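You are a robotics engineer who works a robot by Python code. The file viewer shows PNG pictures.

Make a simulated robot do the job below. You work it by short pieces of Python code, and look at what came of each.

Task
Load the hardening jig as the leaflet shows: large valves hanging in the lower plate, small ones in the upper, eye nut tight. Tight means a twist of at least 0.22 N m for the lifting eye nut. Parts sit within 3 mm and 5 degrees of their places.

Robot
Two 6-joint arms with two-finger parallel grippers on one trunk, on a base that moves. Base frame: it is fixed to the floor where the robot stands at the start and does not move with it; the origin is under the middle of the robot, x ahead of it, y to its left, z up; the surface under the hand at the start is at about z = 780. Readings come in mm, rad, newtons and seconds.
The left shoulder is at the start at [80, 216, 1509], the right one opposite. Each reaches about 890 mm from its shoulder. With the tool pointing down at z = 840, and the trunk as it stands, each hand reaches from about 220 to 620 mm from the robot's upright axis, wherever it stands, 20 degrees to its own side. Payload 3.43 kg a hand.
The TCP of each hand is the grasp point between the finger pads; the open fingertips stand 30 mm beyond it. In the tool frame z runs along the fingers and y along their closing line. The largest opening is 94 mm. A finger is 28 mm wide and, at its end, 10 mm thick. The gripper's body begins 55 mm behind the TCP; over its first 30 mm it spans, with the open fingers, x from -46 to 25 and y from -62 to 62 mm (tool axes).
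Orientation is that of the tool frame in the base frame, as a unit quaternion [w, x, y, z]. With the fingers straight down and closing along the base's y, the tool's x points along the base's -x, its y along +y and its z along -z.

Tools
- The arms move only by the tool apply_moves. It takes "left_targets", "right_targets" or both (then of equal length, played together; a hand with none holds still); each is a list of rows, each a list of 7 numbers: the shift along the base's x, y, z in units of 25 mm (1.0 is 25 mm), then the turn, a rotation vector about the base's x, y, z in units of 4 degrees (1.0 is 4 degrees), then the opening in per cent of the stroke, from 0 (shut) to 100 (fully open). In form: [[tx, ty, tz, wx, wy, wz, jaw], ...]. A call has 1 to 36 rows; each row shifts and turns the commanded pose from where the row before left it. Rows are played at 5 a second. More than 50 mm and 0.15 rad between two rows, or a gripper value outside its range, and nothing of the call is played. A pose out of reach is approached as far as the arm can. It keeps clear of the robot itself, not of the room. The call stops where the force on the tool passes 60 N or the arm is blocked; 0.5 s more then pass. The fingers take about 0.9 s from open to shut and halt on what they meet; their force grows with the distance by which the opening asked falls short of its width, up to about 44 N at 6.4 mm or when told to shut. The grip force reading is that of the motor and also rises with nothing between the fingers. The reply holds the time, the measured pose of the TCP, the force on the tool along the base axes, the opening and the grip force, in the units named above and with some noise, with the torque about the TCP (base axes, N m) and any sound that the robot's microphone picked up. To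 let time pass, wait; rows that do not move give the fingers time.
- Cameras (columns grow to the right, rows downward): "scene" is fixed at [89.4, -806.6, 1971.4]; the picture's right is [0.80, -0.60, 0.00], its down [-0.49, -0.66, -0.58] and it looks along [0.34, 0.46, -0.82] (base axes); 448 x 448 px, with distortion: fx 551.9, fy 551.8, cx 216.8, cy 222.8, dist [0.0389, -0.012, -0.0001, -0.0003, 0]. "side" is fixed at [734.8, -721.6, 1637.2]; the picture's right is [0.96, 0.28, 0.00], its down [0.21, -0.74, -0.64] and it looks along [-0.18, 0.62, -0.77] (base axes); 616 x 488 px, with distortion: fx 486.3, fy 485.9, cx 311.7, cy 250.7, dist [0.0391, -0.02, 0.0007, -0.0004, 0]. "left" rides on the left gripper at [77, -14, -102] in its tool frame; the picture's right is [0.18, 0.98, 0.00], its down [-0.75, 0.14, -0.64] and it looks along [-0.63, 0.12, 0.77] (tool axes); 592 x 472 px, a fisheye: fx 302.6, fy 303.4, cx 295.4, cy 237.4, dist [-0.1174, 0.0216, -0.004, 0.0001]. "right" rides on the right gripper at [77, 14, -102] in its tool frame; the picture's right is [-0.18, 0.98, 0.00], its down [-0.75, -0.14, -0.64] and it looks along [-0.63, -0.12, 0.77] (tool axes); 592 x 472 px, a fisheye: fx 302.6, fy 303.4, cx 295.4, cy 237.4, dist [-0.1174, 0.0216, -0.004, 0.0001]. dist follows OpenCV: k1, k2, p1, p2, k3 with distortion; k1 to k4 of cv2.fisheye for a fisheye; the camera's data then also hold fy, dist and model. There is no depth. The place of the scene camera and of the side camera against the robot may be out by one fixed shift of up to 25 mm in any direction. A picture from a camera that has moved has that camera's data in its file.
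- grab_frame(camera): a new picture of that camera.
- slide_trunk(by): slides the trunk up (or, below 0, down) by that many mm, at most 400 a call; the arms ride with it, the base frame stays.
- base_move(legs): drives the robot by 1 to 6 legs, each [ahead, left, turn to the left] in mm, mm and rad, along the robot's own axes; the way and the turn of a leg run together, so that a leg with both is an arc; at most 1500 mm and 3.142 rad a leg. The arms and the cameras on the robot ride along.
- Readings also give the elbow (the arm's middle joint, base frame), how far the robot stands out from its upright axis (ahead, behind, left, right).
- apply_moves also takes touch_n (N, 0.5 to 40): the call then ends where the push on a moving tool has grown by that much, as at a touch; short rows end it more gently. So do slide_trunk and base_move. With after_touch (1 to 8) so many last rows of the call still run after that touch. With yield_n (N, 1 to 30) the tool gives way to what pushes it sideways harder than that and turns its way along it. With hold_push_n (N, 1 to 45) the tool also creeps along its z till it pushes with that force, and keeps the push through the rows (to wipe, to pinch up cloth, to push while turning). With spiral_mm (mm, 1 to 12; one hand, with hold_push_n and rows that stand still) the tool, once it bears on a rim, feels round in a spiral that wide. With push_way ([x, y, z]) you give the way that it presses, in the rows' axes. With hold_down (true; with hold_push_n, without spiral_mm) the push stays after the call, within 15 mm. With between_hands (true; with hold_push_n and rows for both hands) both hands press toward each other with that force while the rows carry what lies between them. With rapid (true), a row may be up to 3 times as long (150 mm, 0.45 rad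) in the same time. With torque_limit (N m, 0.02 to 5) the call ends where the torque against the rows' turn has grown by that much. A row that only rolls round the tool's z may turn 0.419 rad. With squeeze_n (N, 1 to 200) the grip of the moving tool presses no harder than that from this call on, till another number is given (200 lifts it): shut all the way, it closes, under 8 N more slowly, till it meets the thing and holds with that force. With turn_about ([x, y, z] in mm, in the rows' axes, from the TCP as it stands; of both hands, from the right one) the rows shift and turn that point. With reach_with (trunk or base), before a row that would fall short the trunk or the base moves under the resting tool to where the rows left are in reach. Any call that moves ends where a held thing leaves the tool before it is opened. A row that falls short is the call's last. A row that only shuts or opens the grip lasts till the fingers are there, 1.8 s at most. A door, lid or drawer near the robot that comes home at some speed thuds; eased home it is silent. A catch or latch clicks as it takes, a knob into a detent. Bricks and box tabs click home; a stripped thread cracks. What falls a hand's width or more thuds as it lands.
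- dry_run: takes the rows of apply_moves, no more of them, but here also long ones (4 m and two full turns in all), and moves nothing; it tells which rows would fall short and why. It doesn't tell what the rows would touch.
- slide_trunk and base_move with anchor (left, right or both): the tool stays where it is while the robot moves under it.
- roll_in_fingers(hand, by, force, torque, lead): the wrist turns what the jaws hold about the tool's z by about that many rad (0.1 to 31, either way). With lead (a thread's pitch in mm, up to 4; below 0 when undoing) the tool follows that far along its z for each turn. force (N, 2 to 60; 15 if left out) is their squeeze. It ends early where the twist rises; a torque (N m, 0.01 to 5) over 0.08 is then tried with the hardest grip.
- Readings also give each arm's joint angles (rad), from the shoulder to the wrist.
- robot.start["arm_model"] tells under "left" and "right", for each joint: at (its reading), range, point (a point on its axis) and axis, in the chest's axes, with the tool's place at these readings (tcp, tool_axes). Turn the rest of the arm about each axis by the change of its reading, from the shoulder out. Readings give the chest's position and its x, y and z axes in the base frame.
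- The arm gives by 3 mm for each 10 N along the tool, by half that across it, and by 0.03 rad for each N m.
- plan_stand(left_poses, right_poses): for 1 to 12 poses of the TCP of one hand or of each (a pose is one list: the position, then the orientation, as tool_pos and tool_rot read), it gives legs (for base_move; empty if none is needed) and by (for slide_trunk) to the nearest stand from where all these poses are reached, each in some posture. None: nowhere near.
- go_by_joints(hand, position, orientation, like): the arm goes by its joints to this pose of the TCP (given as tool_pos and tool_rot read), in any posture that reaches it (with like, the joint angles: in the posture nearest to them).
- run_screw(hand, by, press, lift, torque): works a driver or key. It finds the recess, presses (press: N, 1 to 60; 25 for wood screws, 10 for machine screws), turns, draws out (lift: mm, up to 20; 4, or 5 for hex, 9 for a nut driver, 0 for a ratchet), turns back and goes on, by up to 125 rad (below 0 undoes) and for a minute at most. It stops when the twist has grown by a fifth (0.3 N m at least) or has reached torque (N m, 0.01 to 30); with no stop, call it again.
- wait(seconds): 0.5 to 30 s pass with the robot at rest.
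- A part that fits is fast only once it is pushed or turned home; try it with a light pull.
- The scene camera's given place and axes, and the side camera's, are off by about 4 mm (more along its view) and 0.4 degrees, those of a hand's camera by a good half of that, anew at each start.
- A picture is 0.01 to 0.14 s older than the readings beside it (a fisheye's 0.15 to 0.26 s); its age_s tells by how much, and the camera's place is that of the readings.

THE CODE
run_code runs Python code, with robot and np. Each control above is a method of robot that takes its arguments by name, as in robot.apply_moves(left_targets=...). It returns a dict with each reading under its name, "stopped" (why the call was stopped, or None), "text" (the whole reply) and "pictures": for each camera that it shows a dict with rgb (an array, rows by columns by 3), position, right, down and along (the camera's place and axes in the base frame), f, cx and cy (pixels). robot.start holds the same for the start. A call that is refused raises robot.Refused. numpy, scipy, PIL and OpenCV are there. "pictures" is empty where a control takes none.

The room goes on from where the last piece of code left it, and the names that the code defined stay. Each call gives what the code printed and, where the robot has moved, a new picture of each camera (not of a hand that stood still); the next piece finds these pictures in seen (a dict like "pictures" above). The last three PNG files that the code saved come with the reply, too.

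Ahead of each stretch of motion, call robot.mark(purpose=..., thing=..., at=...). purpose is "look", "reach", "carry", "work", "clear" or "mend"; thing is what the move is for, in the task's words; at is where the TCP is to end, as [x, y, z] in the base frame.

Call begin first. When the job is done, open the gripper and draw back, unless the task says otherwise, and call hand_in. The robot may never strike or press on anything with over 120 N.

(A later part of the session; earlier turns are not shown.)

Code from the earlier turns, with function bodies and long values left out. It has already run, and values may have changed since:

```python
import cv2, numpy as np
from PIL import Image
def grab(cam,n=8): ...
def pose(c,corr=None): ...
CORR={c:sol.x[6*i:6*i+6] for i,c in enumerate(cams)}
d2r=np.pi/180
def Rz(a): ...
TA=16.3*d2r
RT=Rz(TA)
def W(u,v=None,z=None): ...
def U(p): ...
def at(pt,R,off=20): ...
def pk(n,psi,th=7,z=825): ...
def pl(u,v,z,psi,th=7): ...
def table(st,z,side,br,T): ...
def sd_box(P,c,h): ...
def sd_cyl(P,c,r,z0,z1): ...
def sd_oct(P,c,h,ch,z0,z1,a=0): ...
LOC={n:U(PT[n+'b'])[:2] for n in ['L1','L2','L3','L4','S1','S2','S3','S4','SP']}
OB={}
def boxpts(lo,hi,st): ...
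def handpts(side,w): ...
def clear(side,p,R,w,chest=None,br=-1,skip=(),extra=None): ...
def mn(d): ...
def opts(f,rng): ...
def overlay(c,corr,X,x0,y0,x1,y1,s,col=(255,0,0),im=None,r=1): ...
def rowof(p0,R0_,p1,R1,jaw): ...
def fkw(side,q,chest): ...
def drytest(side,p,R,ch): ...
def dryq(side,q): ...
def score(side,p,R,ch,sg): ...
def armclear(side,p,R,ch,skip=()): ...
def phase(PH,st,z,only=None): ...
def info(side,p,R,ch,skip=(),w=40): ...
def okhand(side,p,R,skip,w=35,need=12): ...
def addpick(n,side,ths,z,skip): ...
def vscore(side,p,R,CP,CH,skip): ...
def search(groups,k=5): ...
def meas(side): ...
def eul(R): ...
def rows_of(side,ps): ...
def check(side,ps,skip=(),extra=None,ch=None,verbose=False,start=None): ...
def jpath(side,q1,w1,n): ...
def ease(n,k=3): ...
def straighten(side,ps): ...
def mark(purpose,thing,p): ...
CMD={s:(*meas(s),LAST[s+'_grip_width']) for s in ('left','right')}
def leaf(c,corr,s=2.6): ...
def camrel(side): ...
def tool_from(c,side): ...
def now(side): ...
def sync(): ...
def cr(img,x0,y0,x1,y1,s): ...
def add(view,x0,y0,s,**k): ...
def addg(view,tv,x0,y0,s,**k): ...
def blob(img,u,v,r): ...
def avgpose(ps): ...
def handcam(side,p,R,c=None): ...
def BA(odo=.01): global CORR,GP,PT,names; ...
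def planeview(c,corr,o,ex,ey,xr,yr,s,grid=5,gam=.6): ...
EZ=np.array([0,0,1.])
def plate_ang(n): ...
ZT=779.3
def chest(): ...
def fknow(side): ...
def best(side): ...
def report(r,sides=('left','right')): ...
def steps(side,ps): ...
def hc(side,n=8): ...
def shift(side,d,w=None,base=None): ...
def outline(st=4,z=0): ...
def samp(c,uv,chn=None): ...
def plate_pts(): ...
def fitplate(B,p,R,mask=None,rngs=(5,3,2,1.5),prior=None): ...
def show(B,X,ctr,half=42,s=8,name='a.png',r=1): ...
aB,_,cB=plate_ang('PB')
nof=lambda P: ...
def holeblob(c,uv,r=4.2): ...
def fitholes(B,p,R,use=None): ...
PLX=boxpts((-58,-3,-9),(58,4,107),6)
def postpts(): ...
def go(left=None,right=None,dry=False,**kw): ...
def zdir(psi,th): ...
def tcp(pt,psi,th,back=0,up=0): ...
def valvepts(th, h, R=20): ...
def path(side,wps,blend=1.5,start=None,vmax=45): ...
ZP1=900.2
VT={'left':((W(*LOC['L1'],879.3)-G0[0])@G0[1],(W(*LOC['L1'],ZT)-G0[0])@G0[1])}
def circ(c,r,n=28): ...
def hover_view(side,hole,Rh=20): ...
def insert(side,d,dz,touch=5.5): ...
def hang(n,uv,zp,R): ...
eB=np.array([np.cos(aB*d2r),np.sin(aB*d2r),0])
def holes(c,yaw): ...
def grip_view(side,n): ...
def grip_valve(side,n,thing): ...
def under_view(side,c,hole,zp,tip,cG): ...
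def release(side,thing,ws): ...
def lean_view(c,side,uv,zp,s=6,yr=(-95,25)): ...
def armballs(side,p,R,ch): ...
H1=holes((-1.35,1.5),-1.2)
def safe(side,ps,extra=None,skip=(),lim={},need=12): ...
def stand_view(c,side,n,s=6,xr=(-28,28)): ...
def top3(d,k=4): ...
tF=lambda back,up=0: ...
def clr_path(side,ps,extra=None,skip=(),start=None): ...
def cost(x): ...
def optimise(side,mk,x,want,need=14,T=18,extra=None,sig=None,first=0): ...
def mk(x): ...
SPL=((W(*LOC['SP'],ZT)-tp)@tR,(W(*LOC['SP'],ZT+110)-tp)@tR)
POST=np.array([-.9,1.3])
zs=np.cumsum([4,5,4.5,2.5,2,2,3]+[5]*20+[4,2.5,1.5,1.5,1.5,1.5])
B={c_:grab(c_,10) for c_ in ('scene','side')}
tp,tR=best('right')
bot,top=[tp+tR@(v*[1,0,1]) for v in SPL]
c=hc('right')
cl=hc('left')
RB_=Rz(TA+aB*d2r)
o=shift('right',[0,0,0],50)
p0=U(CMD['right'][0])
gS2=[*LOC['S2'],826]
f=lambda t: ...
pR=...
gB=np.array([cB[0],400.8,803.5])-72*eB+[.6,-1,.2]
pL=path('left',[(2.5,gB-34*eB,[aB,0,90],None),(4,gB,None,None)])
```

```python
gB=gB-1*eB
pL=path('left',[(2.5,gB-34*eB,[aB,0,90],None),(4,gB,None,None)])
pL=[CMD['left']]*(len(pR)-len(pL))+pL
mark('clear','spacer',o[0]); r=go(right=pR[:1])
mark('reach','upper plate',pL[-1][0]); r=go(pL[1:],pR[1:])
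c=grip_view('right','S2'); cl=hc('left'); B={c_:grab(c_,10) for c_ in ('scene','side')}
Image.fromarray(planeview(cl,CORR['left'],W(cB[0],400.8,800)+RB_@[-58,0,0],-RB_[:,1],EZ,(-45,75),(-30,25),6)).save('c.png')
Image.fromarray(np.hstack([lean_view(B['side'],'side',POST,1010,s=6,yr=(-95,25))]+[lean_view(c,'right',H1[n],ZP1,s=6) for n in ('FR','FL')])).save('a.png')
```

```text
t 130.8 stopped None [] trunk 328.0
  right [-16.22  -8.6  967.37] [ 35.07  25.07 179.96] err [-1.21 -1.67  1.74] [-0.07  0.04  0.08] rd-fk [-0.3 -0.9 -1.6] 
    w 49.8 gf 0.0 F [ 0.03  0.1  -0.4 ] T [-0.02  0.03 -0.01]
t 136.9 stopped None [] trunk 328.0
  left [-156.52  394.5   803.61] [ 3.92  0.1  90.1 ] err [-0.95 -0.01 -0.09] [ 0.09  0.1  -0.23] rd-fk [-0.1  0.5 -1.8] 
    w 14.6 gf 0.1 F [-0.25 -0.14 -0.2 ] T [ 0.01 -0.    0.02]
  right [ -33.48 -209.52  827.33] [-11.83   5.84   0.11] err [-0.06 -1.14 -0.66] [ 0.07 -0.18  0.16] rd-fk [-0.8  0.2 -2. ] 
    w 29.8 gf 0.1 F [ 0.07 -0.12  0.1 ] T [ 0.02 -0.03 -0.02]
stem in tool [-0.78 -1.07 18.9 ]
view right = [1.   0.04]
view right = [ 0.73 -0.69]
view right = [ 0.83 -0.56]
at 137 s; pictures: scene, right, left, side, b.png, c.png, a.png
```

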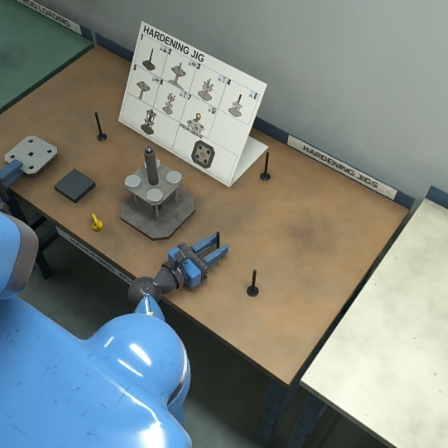

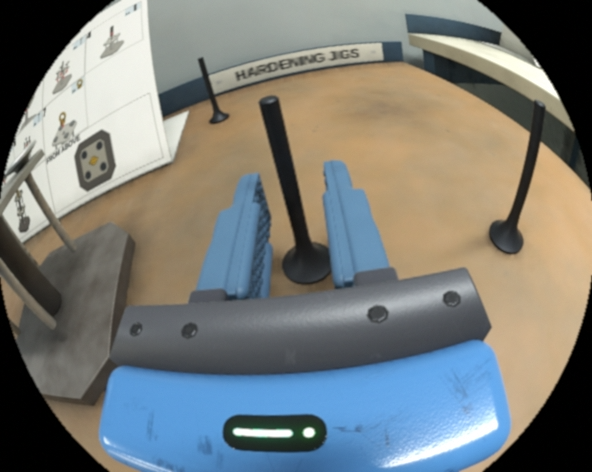

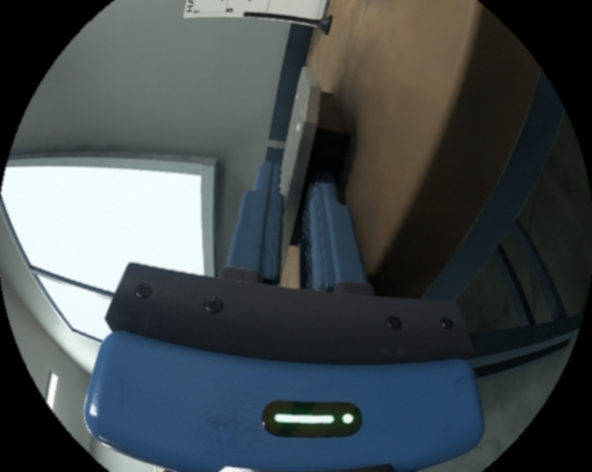

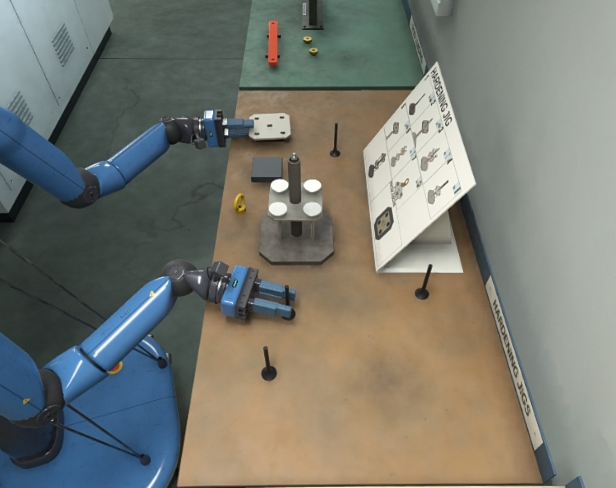

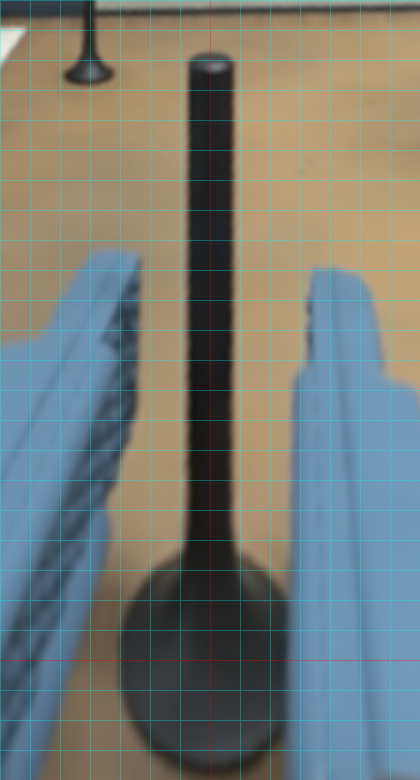

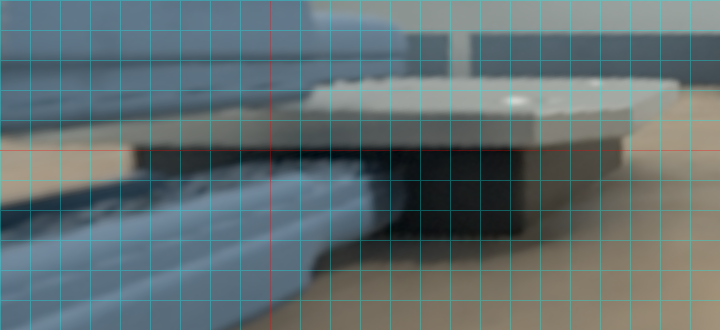

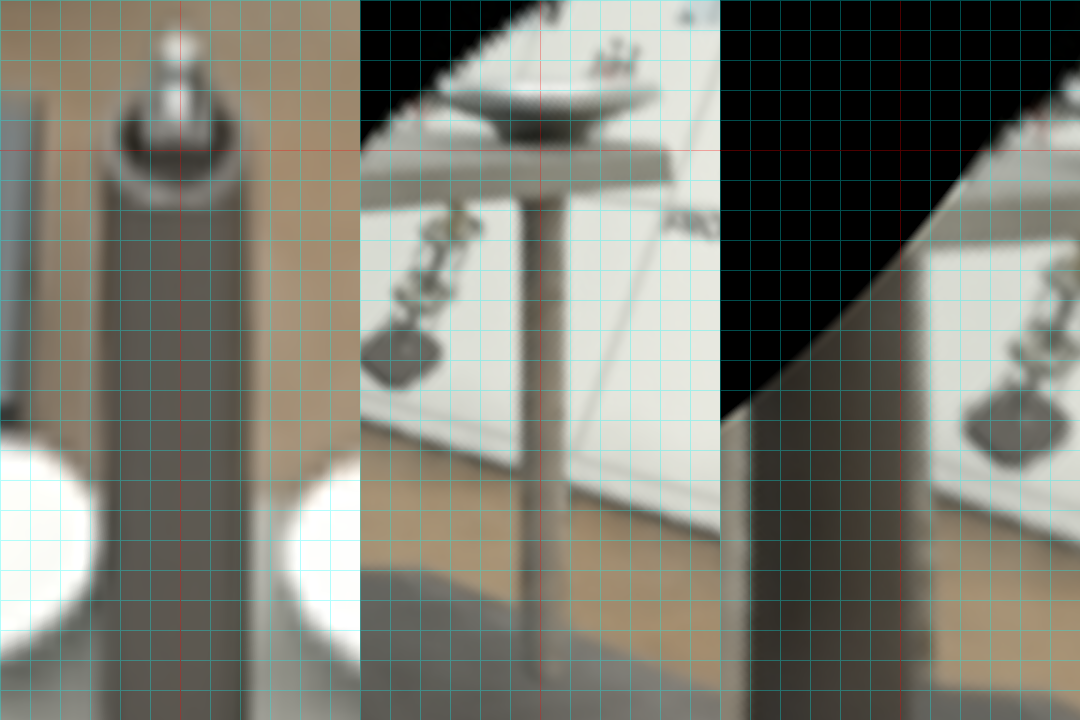

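```python
mark('work','upper plate',shift('left',-24.5*eB)[0])
r=go([shift('left',-d*eB,w) for d,w in ((0,0),(0,0),(5,0),(14,0),(21.5,0),(24.5,0))])
assert r['ok'] and 3<r['left_grip_width']<8
mark('reach','upper plate',shift('left',24.5*eB)[0])
r=go([shift('left',d*eB,w) for d,w in ((0,15),(0,15),(5,15),(14,15),(21.5,15),(24.5,15))])
B={c_:grab(c_,10) for c_ in ('scene','side')}; tp,tR=best('left')
pe,Re=fitplate(B,W(np.array([cB[0],400.5,805.2])-24.5*eB),RB_,lambda P:nof(P)&~((P[:,0]<-20)&(P[:,1]>20)),rngs=(2,1.2,1.,1.)); print('in tool',(pe-tp)@tR)
show(B,plate_pts()@Re.T+pe,pe,s=7);
```

```text
t 138.9 stopped None [] trunk 328.0
  left [-180.5   392.68  803.28] [ 3.81  0.08 90.  ] err [-0.49 -0.05 -0.42] [-0.    0.08 -0.35] rd-fk [1.  0.3 0.4] 
    w 6.1 gf 43.7 F [ 1.82 -0.53  0.2 ] T [-0.13 -0.15 -0.06]
t 140.6 stopped None [] trunk 328.0
  left [-156.38  394.83  803.51] [ 3.82  0.01 90.05] err [-0.8   0.32 -0.19] [ 0.05  0.01 -0.34] rd-fk [ 1.2 -0.7 -0.9] 
    w 14.8 gf 0.1 F [ 0.67 -0.92 -0.6 ] T [0.01 0.01 0.02]
plate top centre [-107.81  397.5   805.9 ] rot(u,v,z) [0.08 0.37 4.36] n 140 mad 0.08 grow [ 0.05 -0.06]
in tool [ 0.57 -2.4  48.63]
at 141 s; pictures: scene, side, a.png
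```

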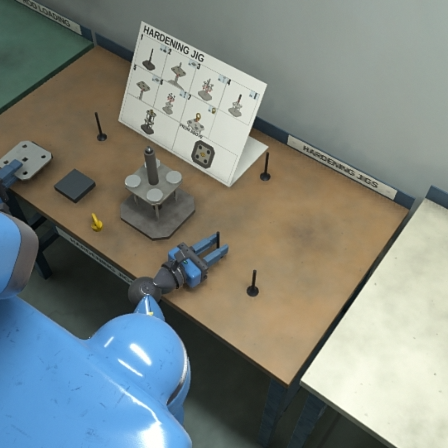

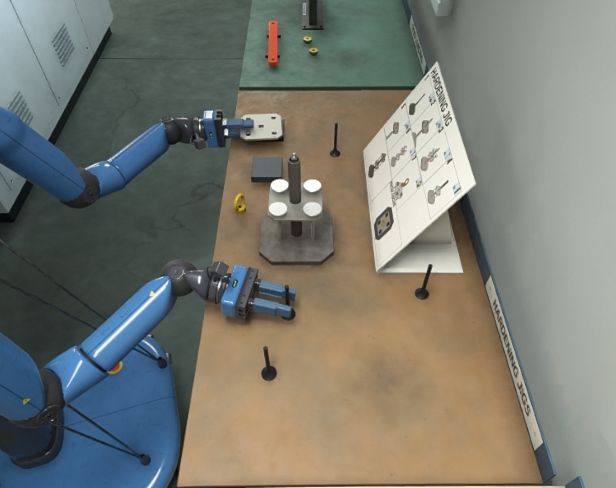

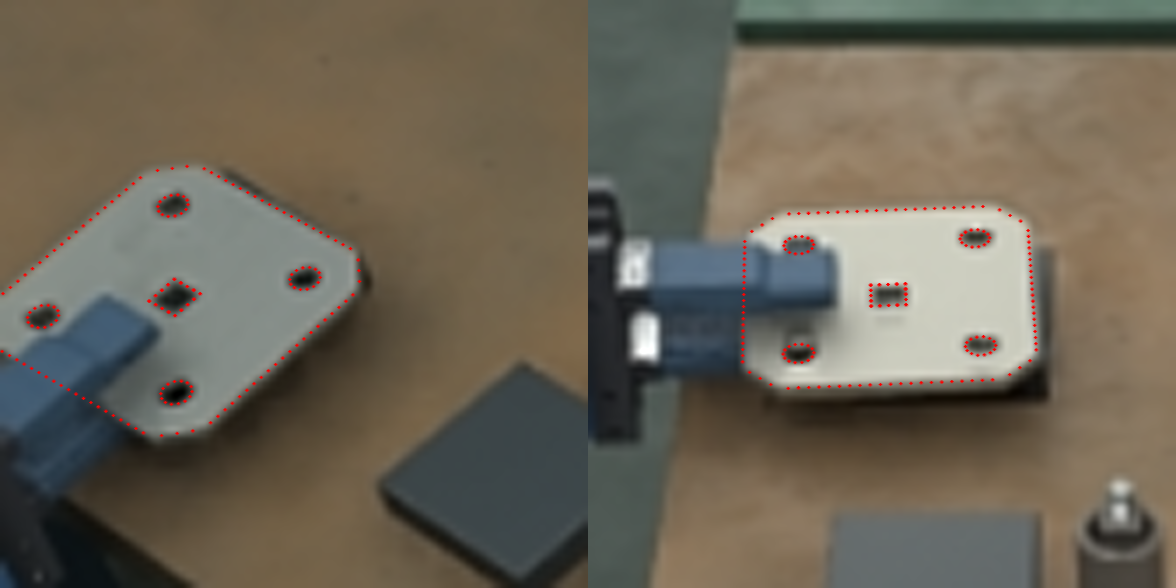

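```python
mark('reach','upper plate',CMD['left'][0]); r=go([shift('left',[0,0,0],0)])
assert 8.5<r['left_grip_width']<11.5 and r['left_finger_force']>30
OB.pop('PB')
tg=np.array([POST[0]-48.7+.7,POST[1]+.3])
pL=path('left',[(1.5,U(CMD['left'][0])+[0,0,28],None,None),(2.5,[-140,345,900],None,None),(7,[-85,100,1046],[0,-1,90],None),(3,[*tg,1054],None,None),(1.2,[*tg,1037],None,None)],blend=2)
safe('left',pL,extra=PLX,lim={'table':1,'RB':-1,'post':6})
mark('carry','upper plate',W(*tg,1014)); r=go(pL)
B={c:grab(c,10) for c in ('scene','side')}; c=hc('left'); tp,tR=best('left')
pe,Re=fitplate(B,tp+tR@[0,-1.8,48.7],RT,nof,rngs=(2,1.2,1.,1.))
print('in tool',(pe-tp)@tR)
show(B,plate_pts()@Re.T+pe,pe,half=50,s=6)
Image.fromarray(lean_view(c,'left',POST,1010,s=8,yr=(-30,45))).save('b.png')
```

```text
t 141.3 stopped None [] trunk 328.0
  left [-156.44  395.09  803.48] [ 3.83  0.06 90.08] err [-0.86  0.59 -0.22] [ 0.08  0.06 -0.33] rd-fk [ 1.1 -0.3 -1.1] 
    w 10.2 gf 44.4 F [-0.28  0.81  0.5 ] T [-0.   -0.05  0.  ]
left 18 rows; min [-16.   4.  76.   1. -55.   1.] max [ 42.  15. 132.  89. -46.  89.] step [6. 2. 7. 8. 1. 7.] D 346 582 j2m 25
   hand [('RB', 1, 0), ('table', 8, 0), ('post', 9, 17)] arm []
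   max step 39.6 mm 0.010 rad
t 145.9 stopped None [] trunk 328.0
  left [ -49.8     1.32 1036.64] [-0.23 -0.5  90.07] err [-0.9  -0.28 -0.36] [ 0.07  0.5  -0.23] rd-fk [ 1.5  0.4 -1.8] 
    w 10.2 gf 44.3 F [-0.16  0.15 -6.2 ] T [-0.02  0.29 -0.01]
plate top centre [  -0.9     2.53 1036.51] rot(u,v,z) [0.62 0.27 0.31] n 128 mad 0.05 grow [-0.12 -0.13]
in tool [-1.42  0.56 48.89]
view right = [ 0.46 -0.89]
at 146 s; pictures: scene, left, side, a.png, b.png
```

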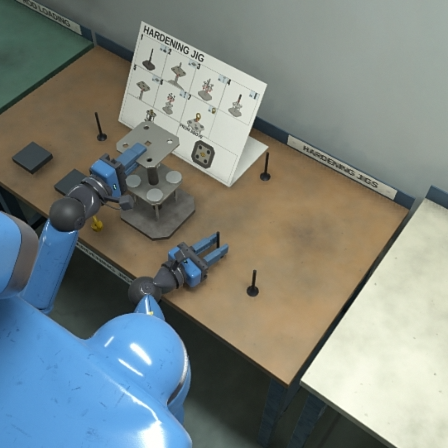

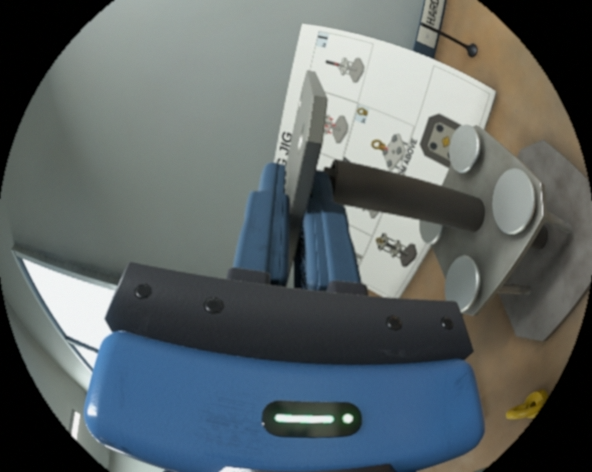

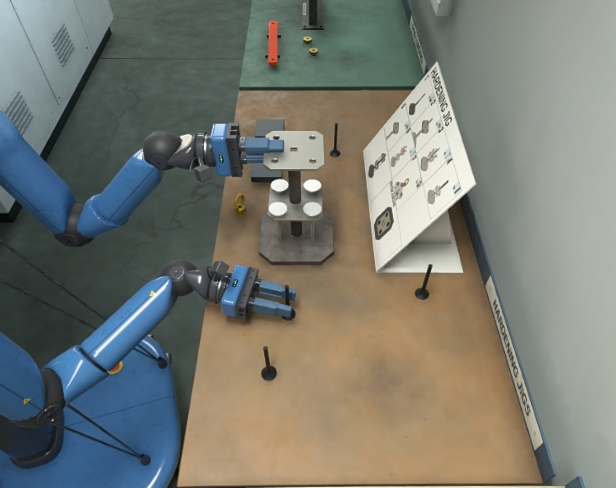

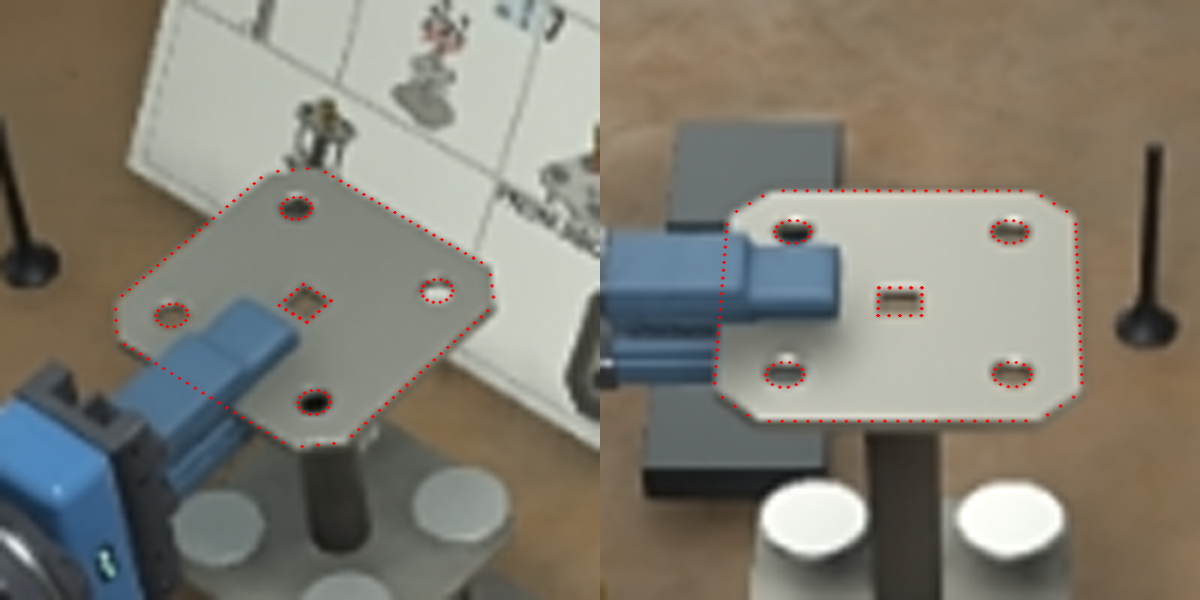

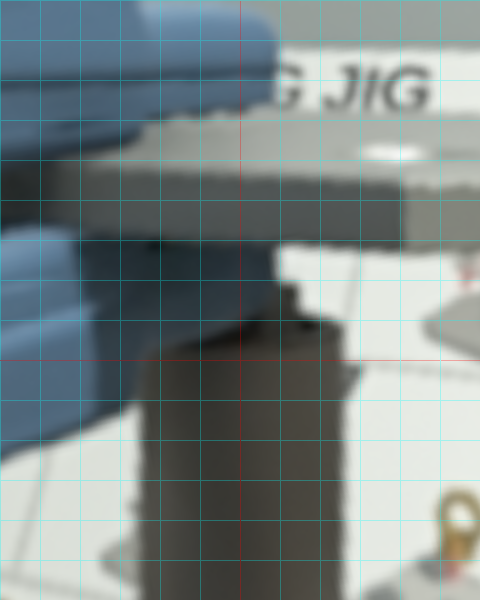

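```python
zs=np.cumsum([3,3.5,3,2.5,2,1.8,1.5,1.5,1.5,1.5,1.5,1.2])
r=go([shift('left',[-.1,-.4,-z]) for z in zs],touch_n=6.5)
B={c:grab(c,10) for c in ('scene','side')}; c=hc('left'); tp,tR=best('left')
pe,Re=fitplate(B,tp+tR@[0,-1.8,48.7],RT,nof,rngs=(2,1.2,1.,1.))
show(B,plate_pts()@Re.T+pe,pe,half=22,s=12)
Image.fromarray(lean_view(c,'left',POST,1010,s=8,yr=(-30,30))).save('b.png')
```

```text
t 148.9 stopped stopped in row 12 (left hand): the force on the tool changed by as much as was asked; the commanded pose now lies on the row's line, as far along as the tool got ["stopped in row 12 (left hand): the force on the tool changed by as much as was asked; the commanded pose now lies on the row's line, as far along as the tool got"] trunk 328.0
  left [ -50.8     1.35 1015.89] [-0.58 -1.13 89.97] err [-1.8   0.15  0.02] [-0.03 -0.13 -0.58] rd-fk [ 0.3 -0.2 -1.7] 
    w 10.2 gf 44.5 F [ 1.45 -1.47 -1.9 ] T [ 0.    0.12 -0.08]
NOT COMPLETE
plate top centre [  -1.74    1.48 1018.29] rot(u,v,z) [ 0.68 -1.   -0.31] n 132 mad 0.08 grow [-0.13 -0.13]
view right = [ 0.45 -0.89]
at 149 s; pictures: scene, left, side, a.png, b.png
```

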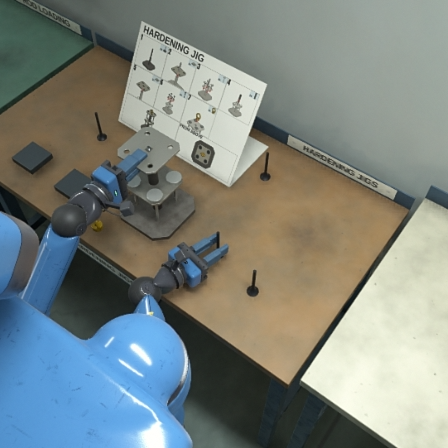

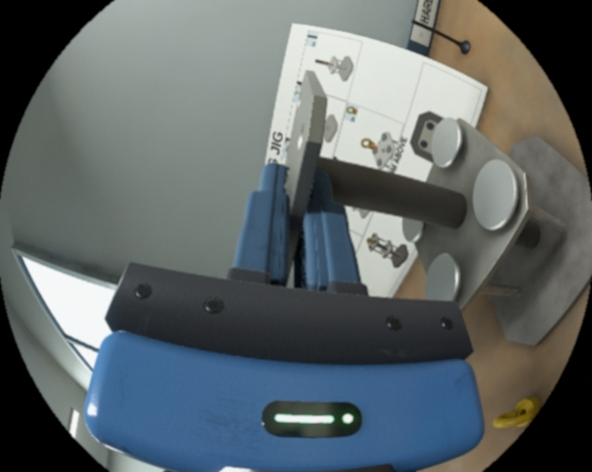

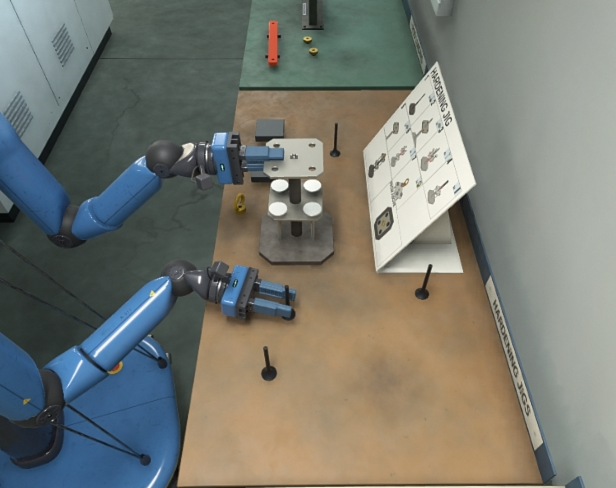

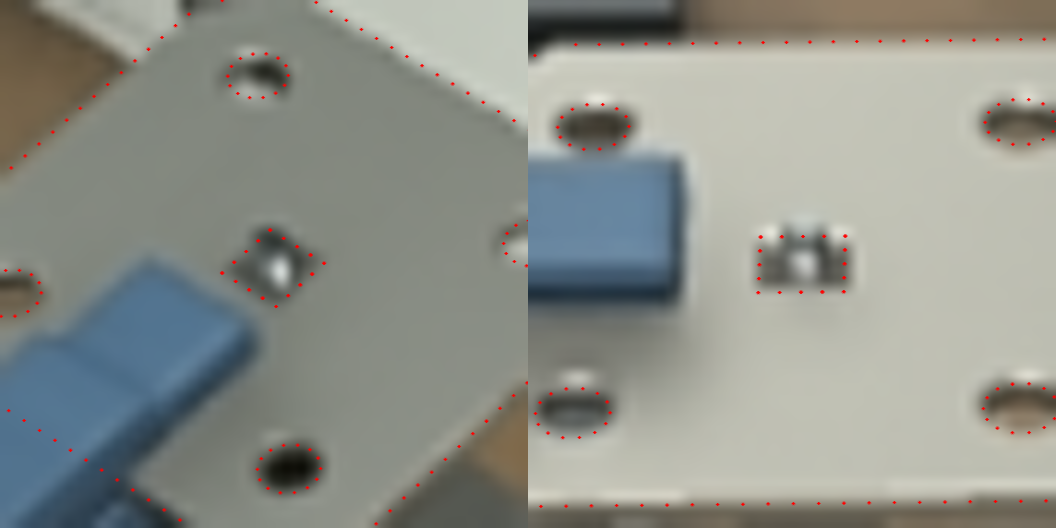

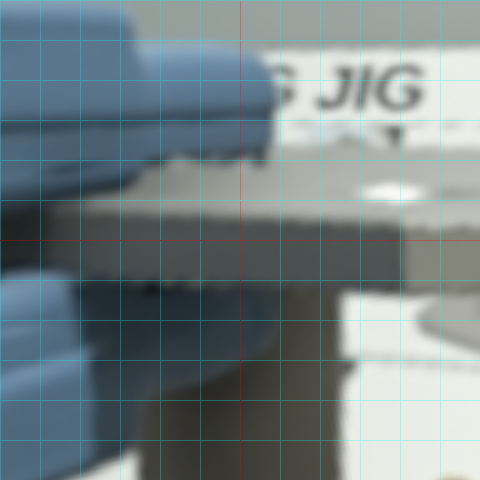

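```python
ZP2=1017.5
OB['plate2']=lambda P:sd_oct(P,(-1.5,1.4),58,14,ZP2-6,ZP2)
o=shift('left',[0,0,-.5],30); p0=U(o[0]); gS1=[*LOC['S1'],825]
pL=path('left',[(2.5,p0+[-62,0,0],None,None),(2,[-105,75,1012],[-2,1,70],None),(6,tcp(gS1,-3,8,55,55),[-3,8,10],None),(2,tcp(gS1,-3,8,24,12),[-3,8,0],None),(2,tcp(gS1,-3,8),None,None)],start=o)
safe('left',[o]+pL,lim={'post':4,'plate2':6,'table':8,'S1':9})
mark('clear','upper plate',o[0]); r=go([o])
mark('reach','small valve',pL[-1][0]); r=go(pL)
c=grip_view('left','S1')
B={c_:grab(c_,12) for c_ in ('scene','side')}; BP2=B
P2,R2=fitplate(B,W(-1.5,1.4,ZP2),RT,None,rngs=(2,1.2,1.,1.)); ph,Rh=fitholes(B,P2,R2,{'scene':[2,3],'side':[1,2,3,4]})
show(B,plate_pts()@R2.T+P2,P2,half=50,s=6);
```

```text
left 19 rows; min [-16.  -2.  47.   1. -48.  89.] max [ 21.  38. 137.  83. -38. 106.] step [ 7.  5. 10. 10.  3.  4.] D 322 653 j2m 47
   hand [('post', 5, 0), ('plate2', 10, 0), ('table', 10, 18), ('S1', 11, 17)] arm [('RA', 29, 18), ('RB', 29, 18), ('table', 36, 18)]
   max step 40.6 mm 0.143 rad
t 150.8 stopped None [] trunk 328.0
  left [ -50.21    1.62 1015.45] [-0.13 -1.02 90.  ] err [-1.21  0.42  0.08] [-0.   -0.02 -0.13] rd-fk [ 0.6  0.2 -0.6] 
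    w 30.2 gf 0.2 F [0.26 0.55 0.  ] T [0.   0.01 0.01]
t 154.7 stopped None [] trunk 328.0
  left [ 79.07 308.19 827.69] [-3.07  7.77  0.17] err [-1.2  -0.13  0.05] [ 0.16 -0.24 -0.09] rd-fk [ 0.7  0.5 -0.3] 
    w 30.2 gf 0.1 F [-0.68 -0.53 -0.1 ] T [-0.02 -0.03  0.01]
stem in tool [ 0.03 -0.22 20.18]
plate top centre [  -1.55    1.7  1017.9 ] rot(u,v,z) [ 0.62 -0.28 -0.12] n 163 mad 0.08 grow [-0.08 -0.07]
holes: centre [  -1.48    2.03 1017.52] rot(u,v,z) [-0.1  -0.18  0.04] n 6 rms 0.07
at 155 s; pictures: scene, left, side, b.png, a.png
```

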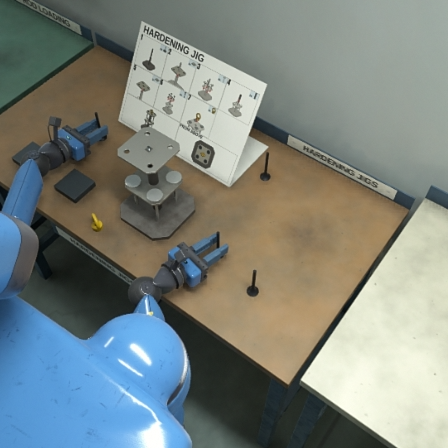

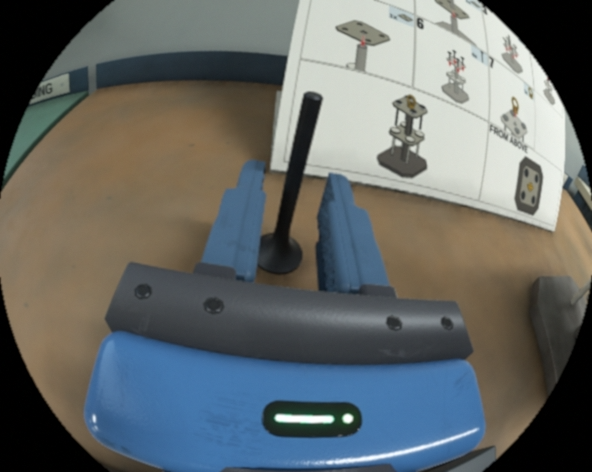

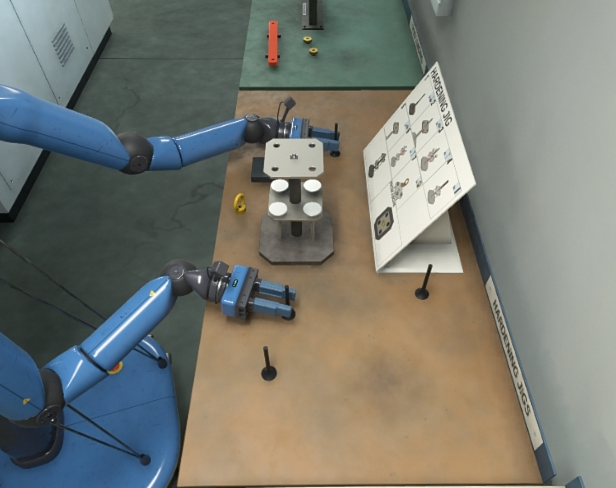

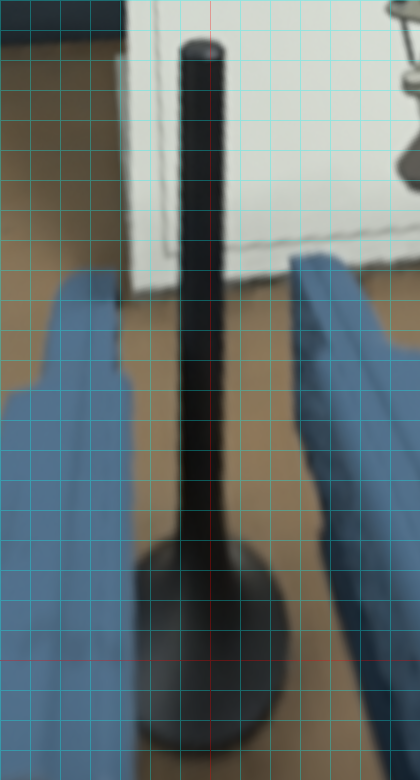

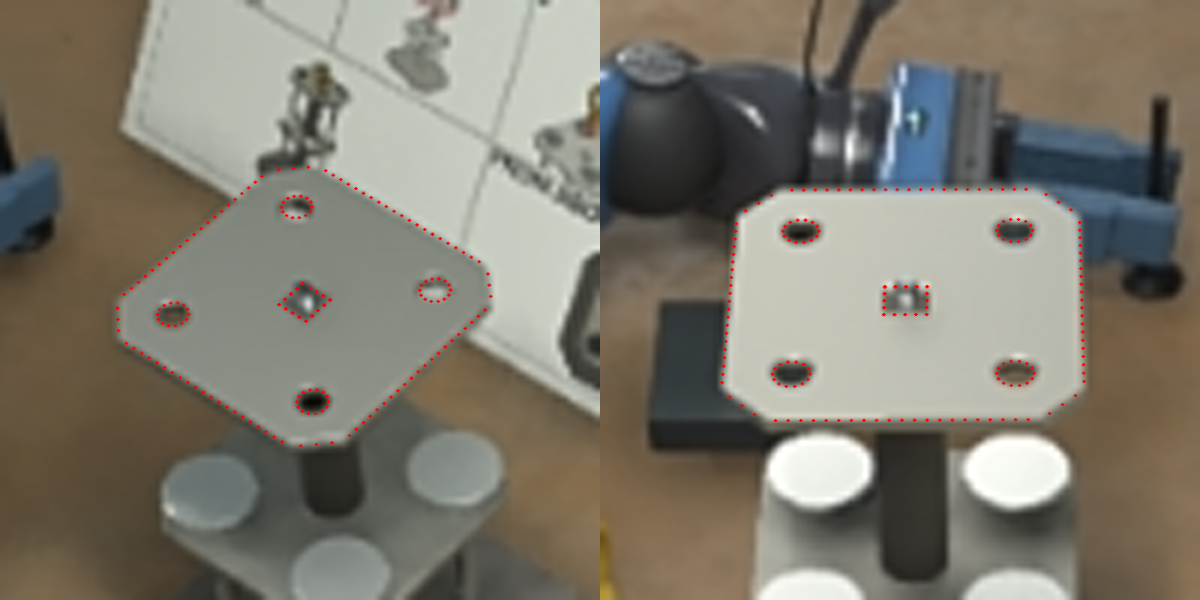

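```python
ZP2=1018.3; H2=holes((-1.5,1.5),-.05); FLu=np.array([*H2['FL'],1041.5])
def grip_valve(side,n,thing,d=(0,0,0)):
    mark('reach',thing,CMD[side][0]); r=go(**{side:[shift(side,d,0)]*(1 if not np.any(d) else 2)})
    assert 4.8<r[side+'_grip_width']<9 and r[side+'_finger_force']>30
    p,R=best(side); VT[side]=((W(*LOC[n],ZT+100)-p)@R,(W(*LOC[n],ZT)-p)@R); OB.pop(n,None); print('tip in tool',VT[side][0]); return hc(side)
p2=path('left',[(2.5,tcp(gS1,-3,8,5,70),[-3,8,0],0),(8,tcp([70,215,1030],-22,4),[-22,4,65],0),(12,tcp(FLu,-55,-8,14,60),[-55,-8,175],0),(2,tcp(FLu,-56,-8,0,40)+[1,0,0],[-56,-8,180],0)],start=shift('left',[0,1,0],0))
safe('left',p2,extra=valvepts(8,45.7,15),skip=['S1'],lim={'table':1,'plate2':7}); go(p2,dry=True)
cG=grip_valve('left','S1','small valve',(0,1,0))
mark('carry','small valve',W(tcp(FLu,-56,-8))); r=go(p2)
B,c,tip,face=hover_view('left',[*FLu[:2],ZP2],15)
```

```text
left 29 rows; min [  7.  35.  50.  65. -78. -60.] max [ 18.  39.  85.  92. -38. 111.] step [1. 1. 6. 6. 3. 8.] D 551 648 j2m 66
   hand [('table', 5, 0), ('plate2', 9, 28), ('RA', 24, 0), ('RB', 26, 0)] arm [('RA', 32, 0), ('RB', 33, 0), ('table', 41, 0)]
   max step 26.6 mm 0.143 rad
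dry: every row is in reach
t 155.6 stopped None [] trunk 328.0
  left [ 79.9  309.79 826.99] [-3.04  7.76  0.15] err [-0.37  0.46 -0.66] [ 0.14 -0.24 -0.06] rd-fk [ 1.5 -0.2 -1.8] 
    w 6.6 gf 43.9 F [ 0.04 -0.22 -0.7 ] T [ 0.01 -0.04  0.03]
tip in tool [54.44  1.29 12.01]
t 161.9 stopped None [] trunk 328.0
  left [  24.34   53.8  1077.48] [ -55.8    -7.82 -179.91] err [-0.67  0.74 -1.38] [0.2  0.03 0.21] rd-fk [ 0.1  0.4 -0.8] 
    w 6.6 gf 43.8 F [-0.14 -1.21  0.  ] T [ 0.01 -0.04  0.03]
tip [  35.27   37.88 1025.18] face [  35.08   37.88 1125.18] hole [np.float64(34.53140221476544), np.float64(37.46857036966851), 1018.3]
at 162 s; pictures: scene, left, side, a.png
```

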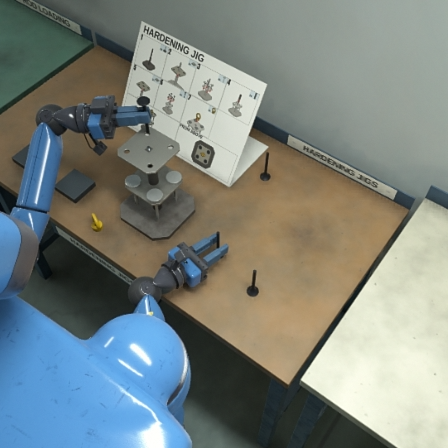

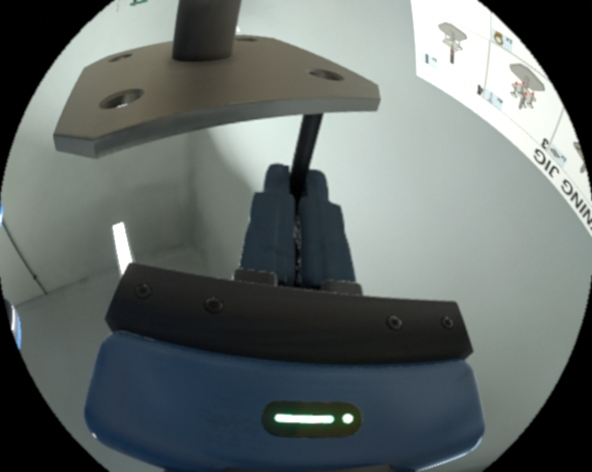

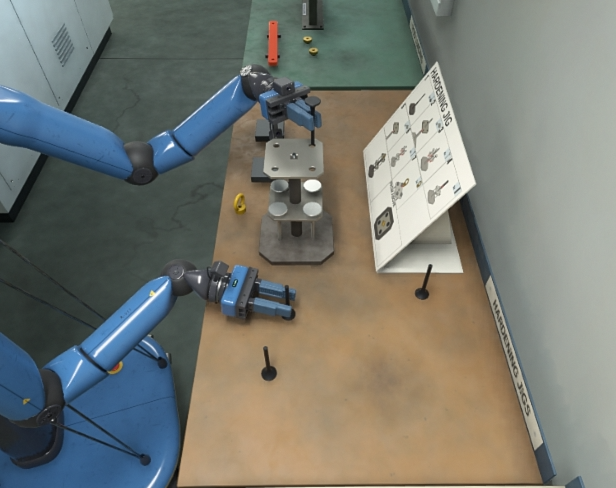

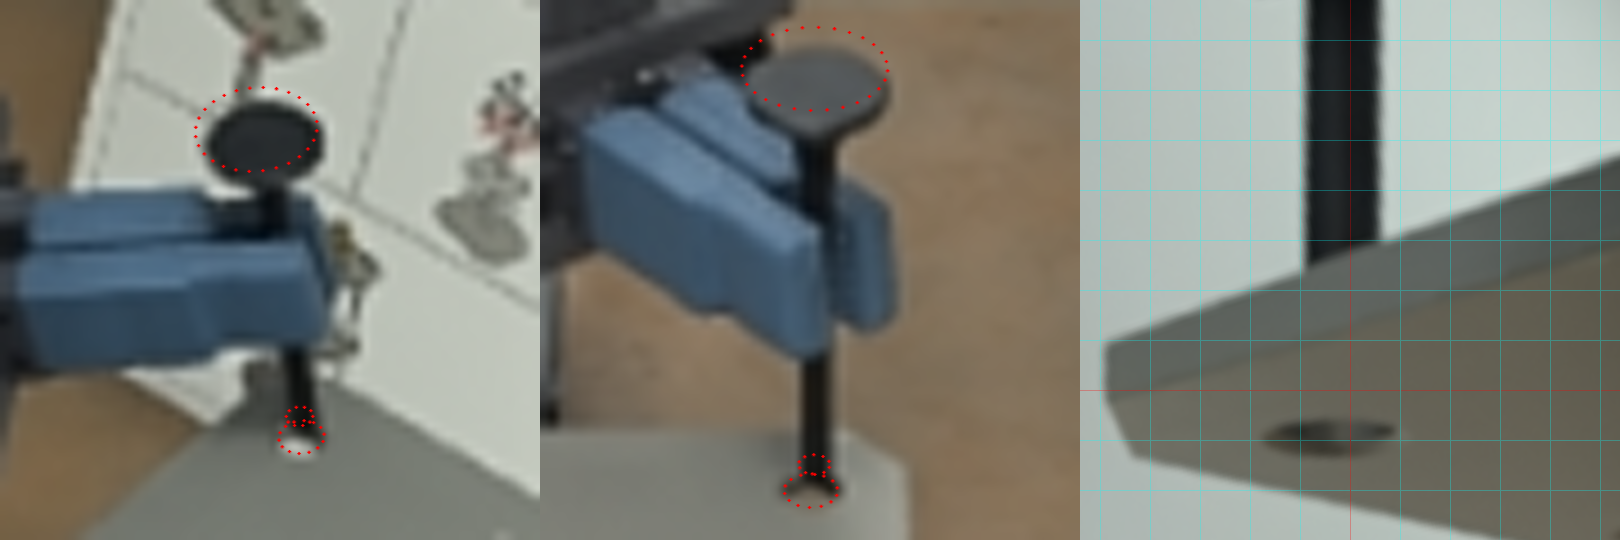

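```python
B={c_:grab(c_,20) for c_ in ('scene','side')}
def lv(c,side,uv,zp,s=16,xr=(-14,14),yr=(-14,36),gam=.9,grid=2):
    o=W(*uv,zp); d=o-pose(c,CORR[side])[0]; d[2]=0; e=np.cross(d,EZ); e/=np.linalg.norm(e); print(side,'view right =',(RT.T@e)[:2])
    return planeview(c,CORR[side],o,e,EZ,xr,yr,s,gam=gam,grid=grid)
Image.fromarray(np.hstack([lv(B['scene'],'scene',FLu[:2],ZP2),lv(B['side'],'side',FLu[:2],ZP2),lv(c,'left',FLu[:2],ZP2)])).save('a.png')
Image.fromarray(np.hstack([lv(BP2['scene'],'scene',FLu[:2],ZP2,yr=(-14,14)),lv(BP2['side'],'side',FLu[:2],ZP2,yr=(-14,14))])).save('b.png')
```

```text
scene view right = [ 0.74 -0.67]
side view right = [ 1.   -0.01]
left view right = [-0.76 -0.65]
scene view right = [ 0.74 -0.67]
side view right = [ 1.   -0.01]
at 162 s; pictures: a.png, b.png
```

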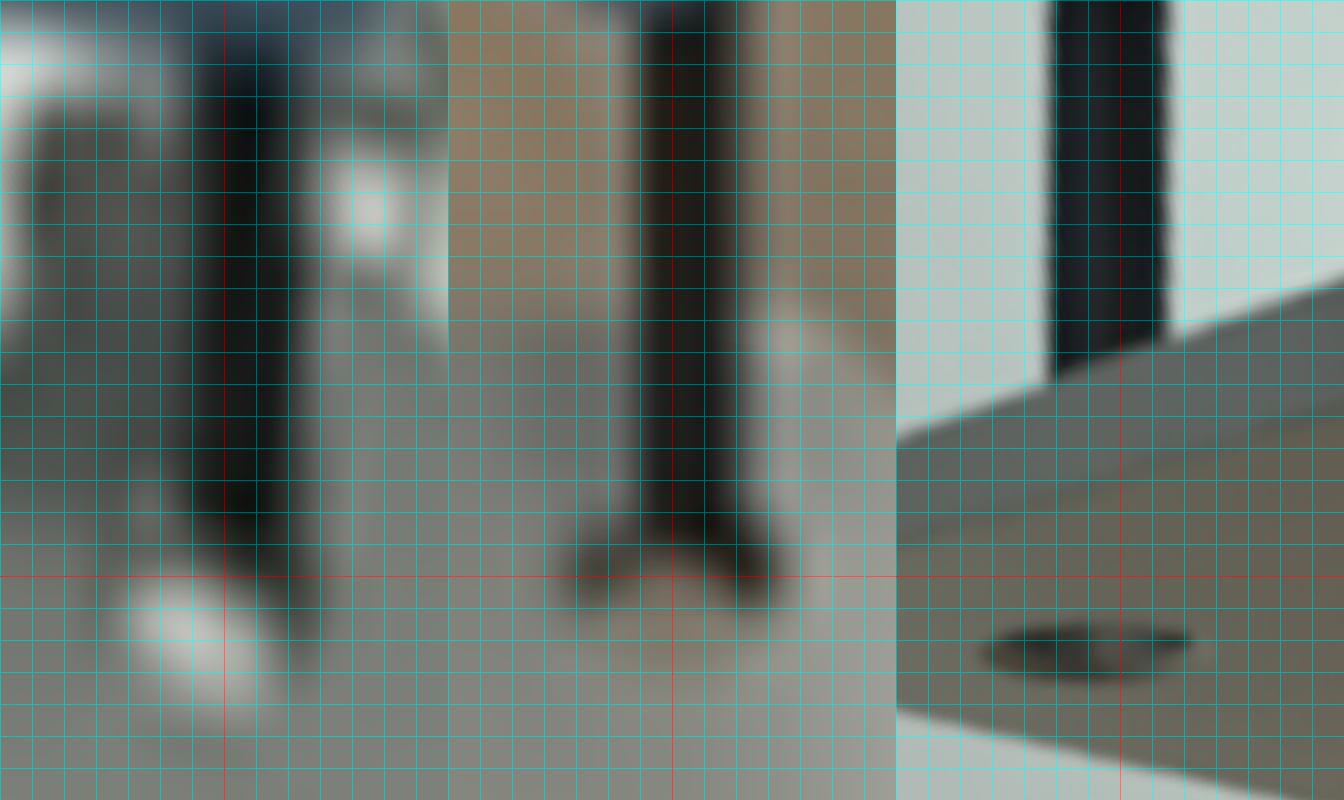

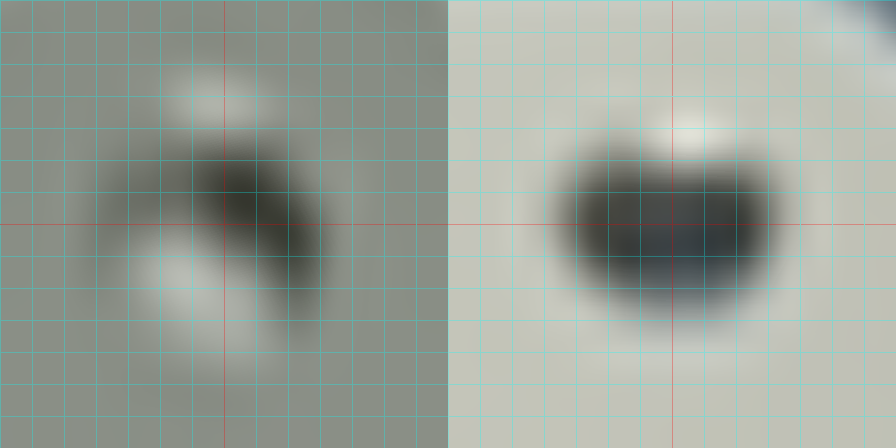

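```python
def insert(side,d,dz,touch=6.5):
    st=[2,3,3,3,3.5]
    rest=dz-sum(st); n=int(np.ceil(rest/4.5)); st+=[rest/n]*n
    return go(**{side:[shift(side,[d[0],d[1],-z]) for z in np.cumsum(st)]},touch_n=touch)
def leans(side,n):
    c=hc(side); B={c_:grab(c_,12) for c_ in ('scene','side')}
    Image.fromarray(np.hstack([lean_view(cc,s,H2[n],ZP2,s=6,yr=(-105,25)) for s,cc in ((side,c),('side',B['side']),('scene',B['scene']))])).save('a.png'); return c,B
r=insert('left',(-.8,1.9),37.5)
if r['ok'] and np.linalg.norm(r['left_force'])<4:
    r=release('left','small valve',(13,24,38)); c,B=leans('left','FL')
```

```text
t 164.4 stopped None [] trunk 328.0
  left [  24.15   56.05 1040.66] [ -55.83   -7.84 -179.89] err [-0.06  1.09 -0.7 ] [0.19 0.   0.19] rd-fk [ 0.9 -0.5 -2. ] 
    w 6.6 gf 43.9 F [-0.01  1.04 -0.4 ] T [-0.02  0.04  0.05]
t 166.4 stopped None [] trunk 328.0
  left [  23.35   56.05 1040.93] [-55.79  -7.77 179.99] err [-0.86  1.09 -0.43] [0.18 0.13 0.21] rd-fk [-0.  -0.2 -1.6] 
    w 38.0 gf 0.0 F [ 0.24 -0.59  0.1 ] T [ 0.   -0.03  0.  ]
view right = [-0.76 -0.65]
view right = [ 1.   -0.01]
view right = [ 0.74 -0.67]
at 166 s; pictures: scene, left, side, a.png
```

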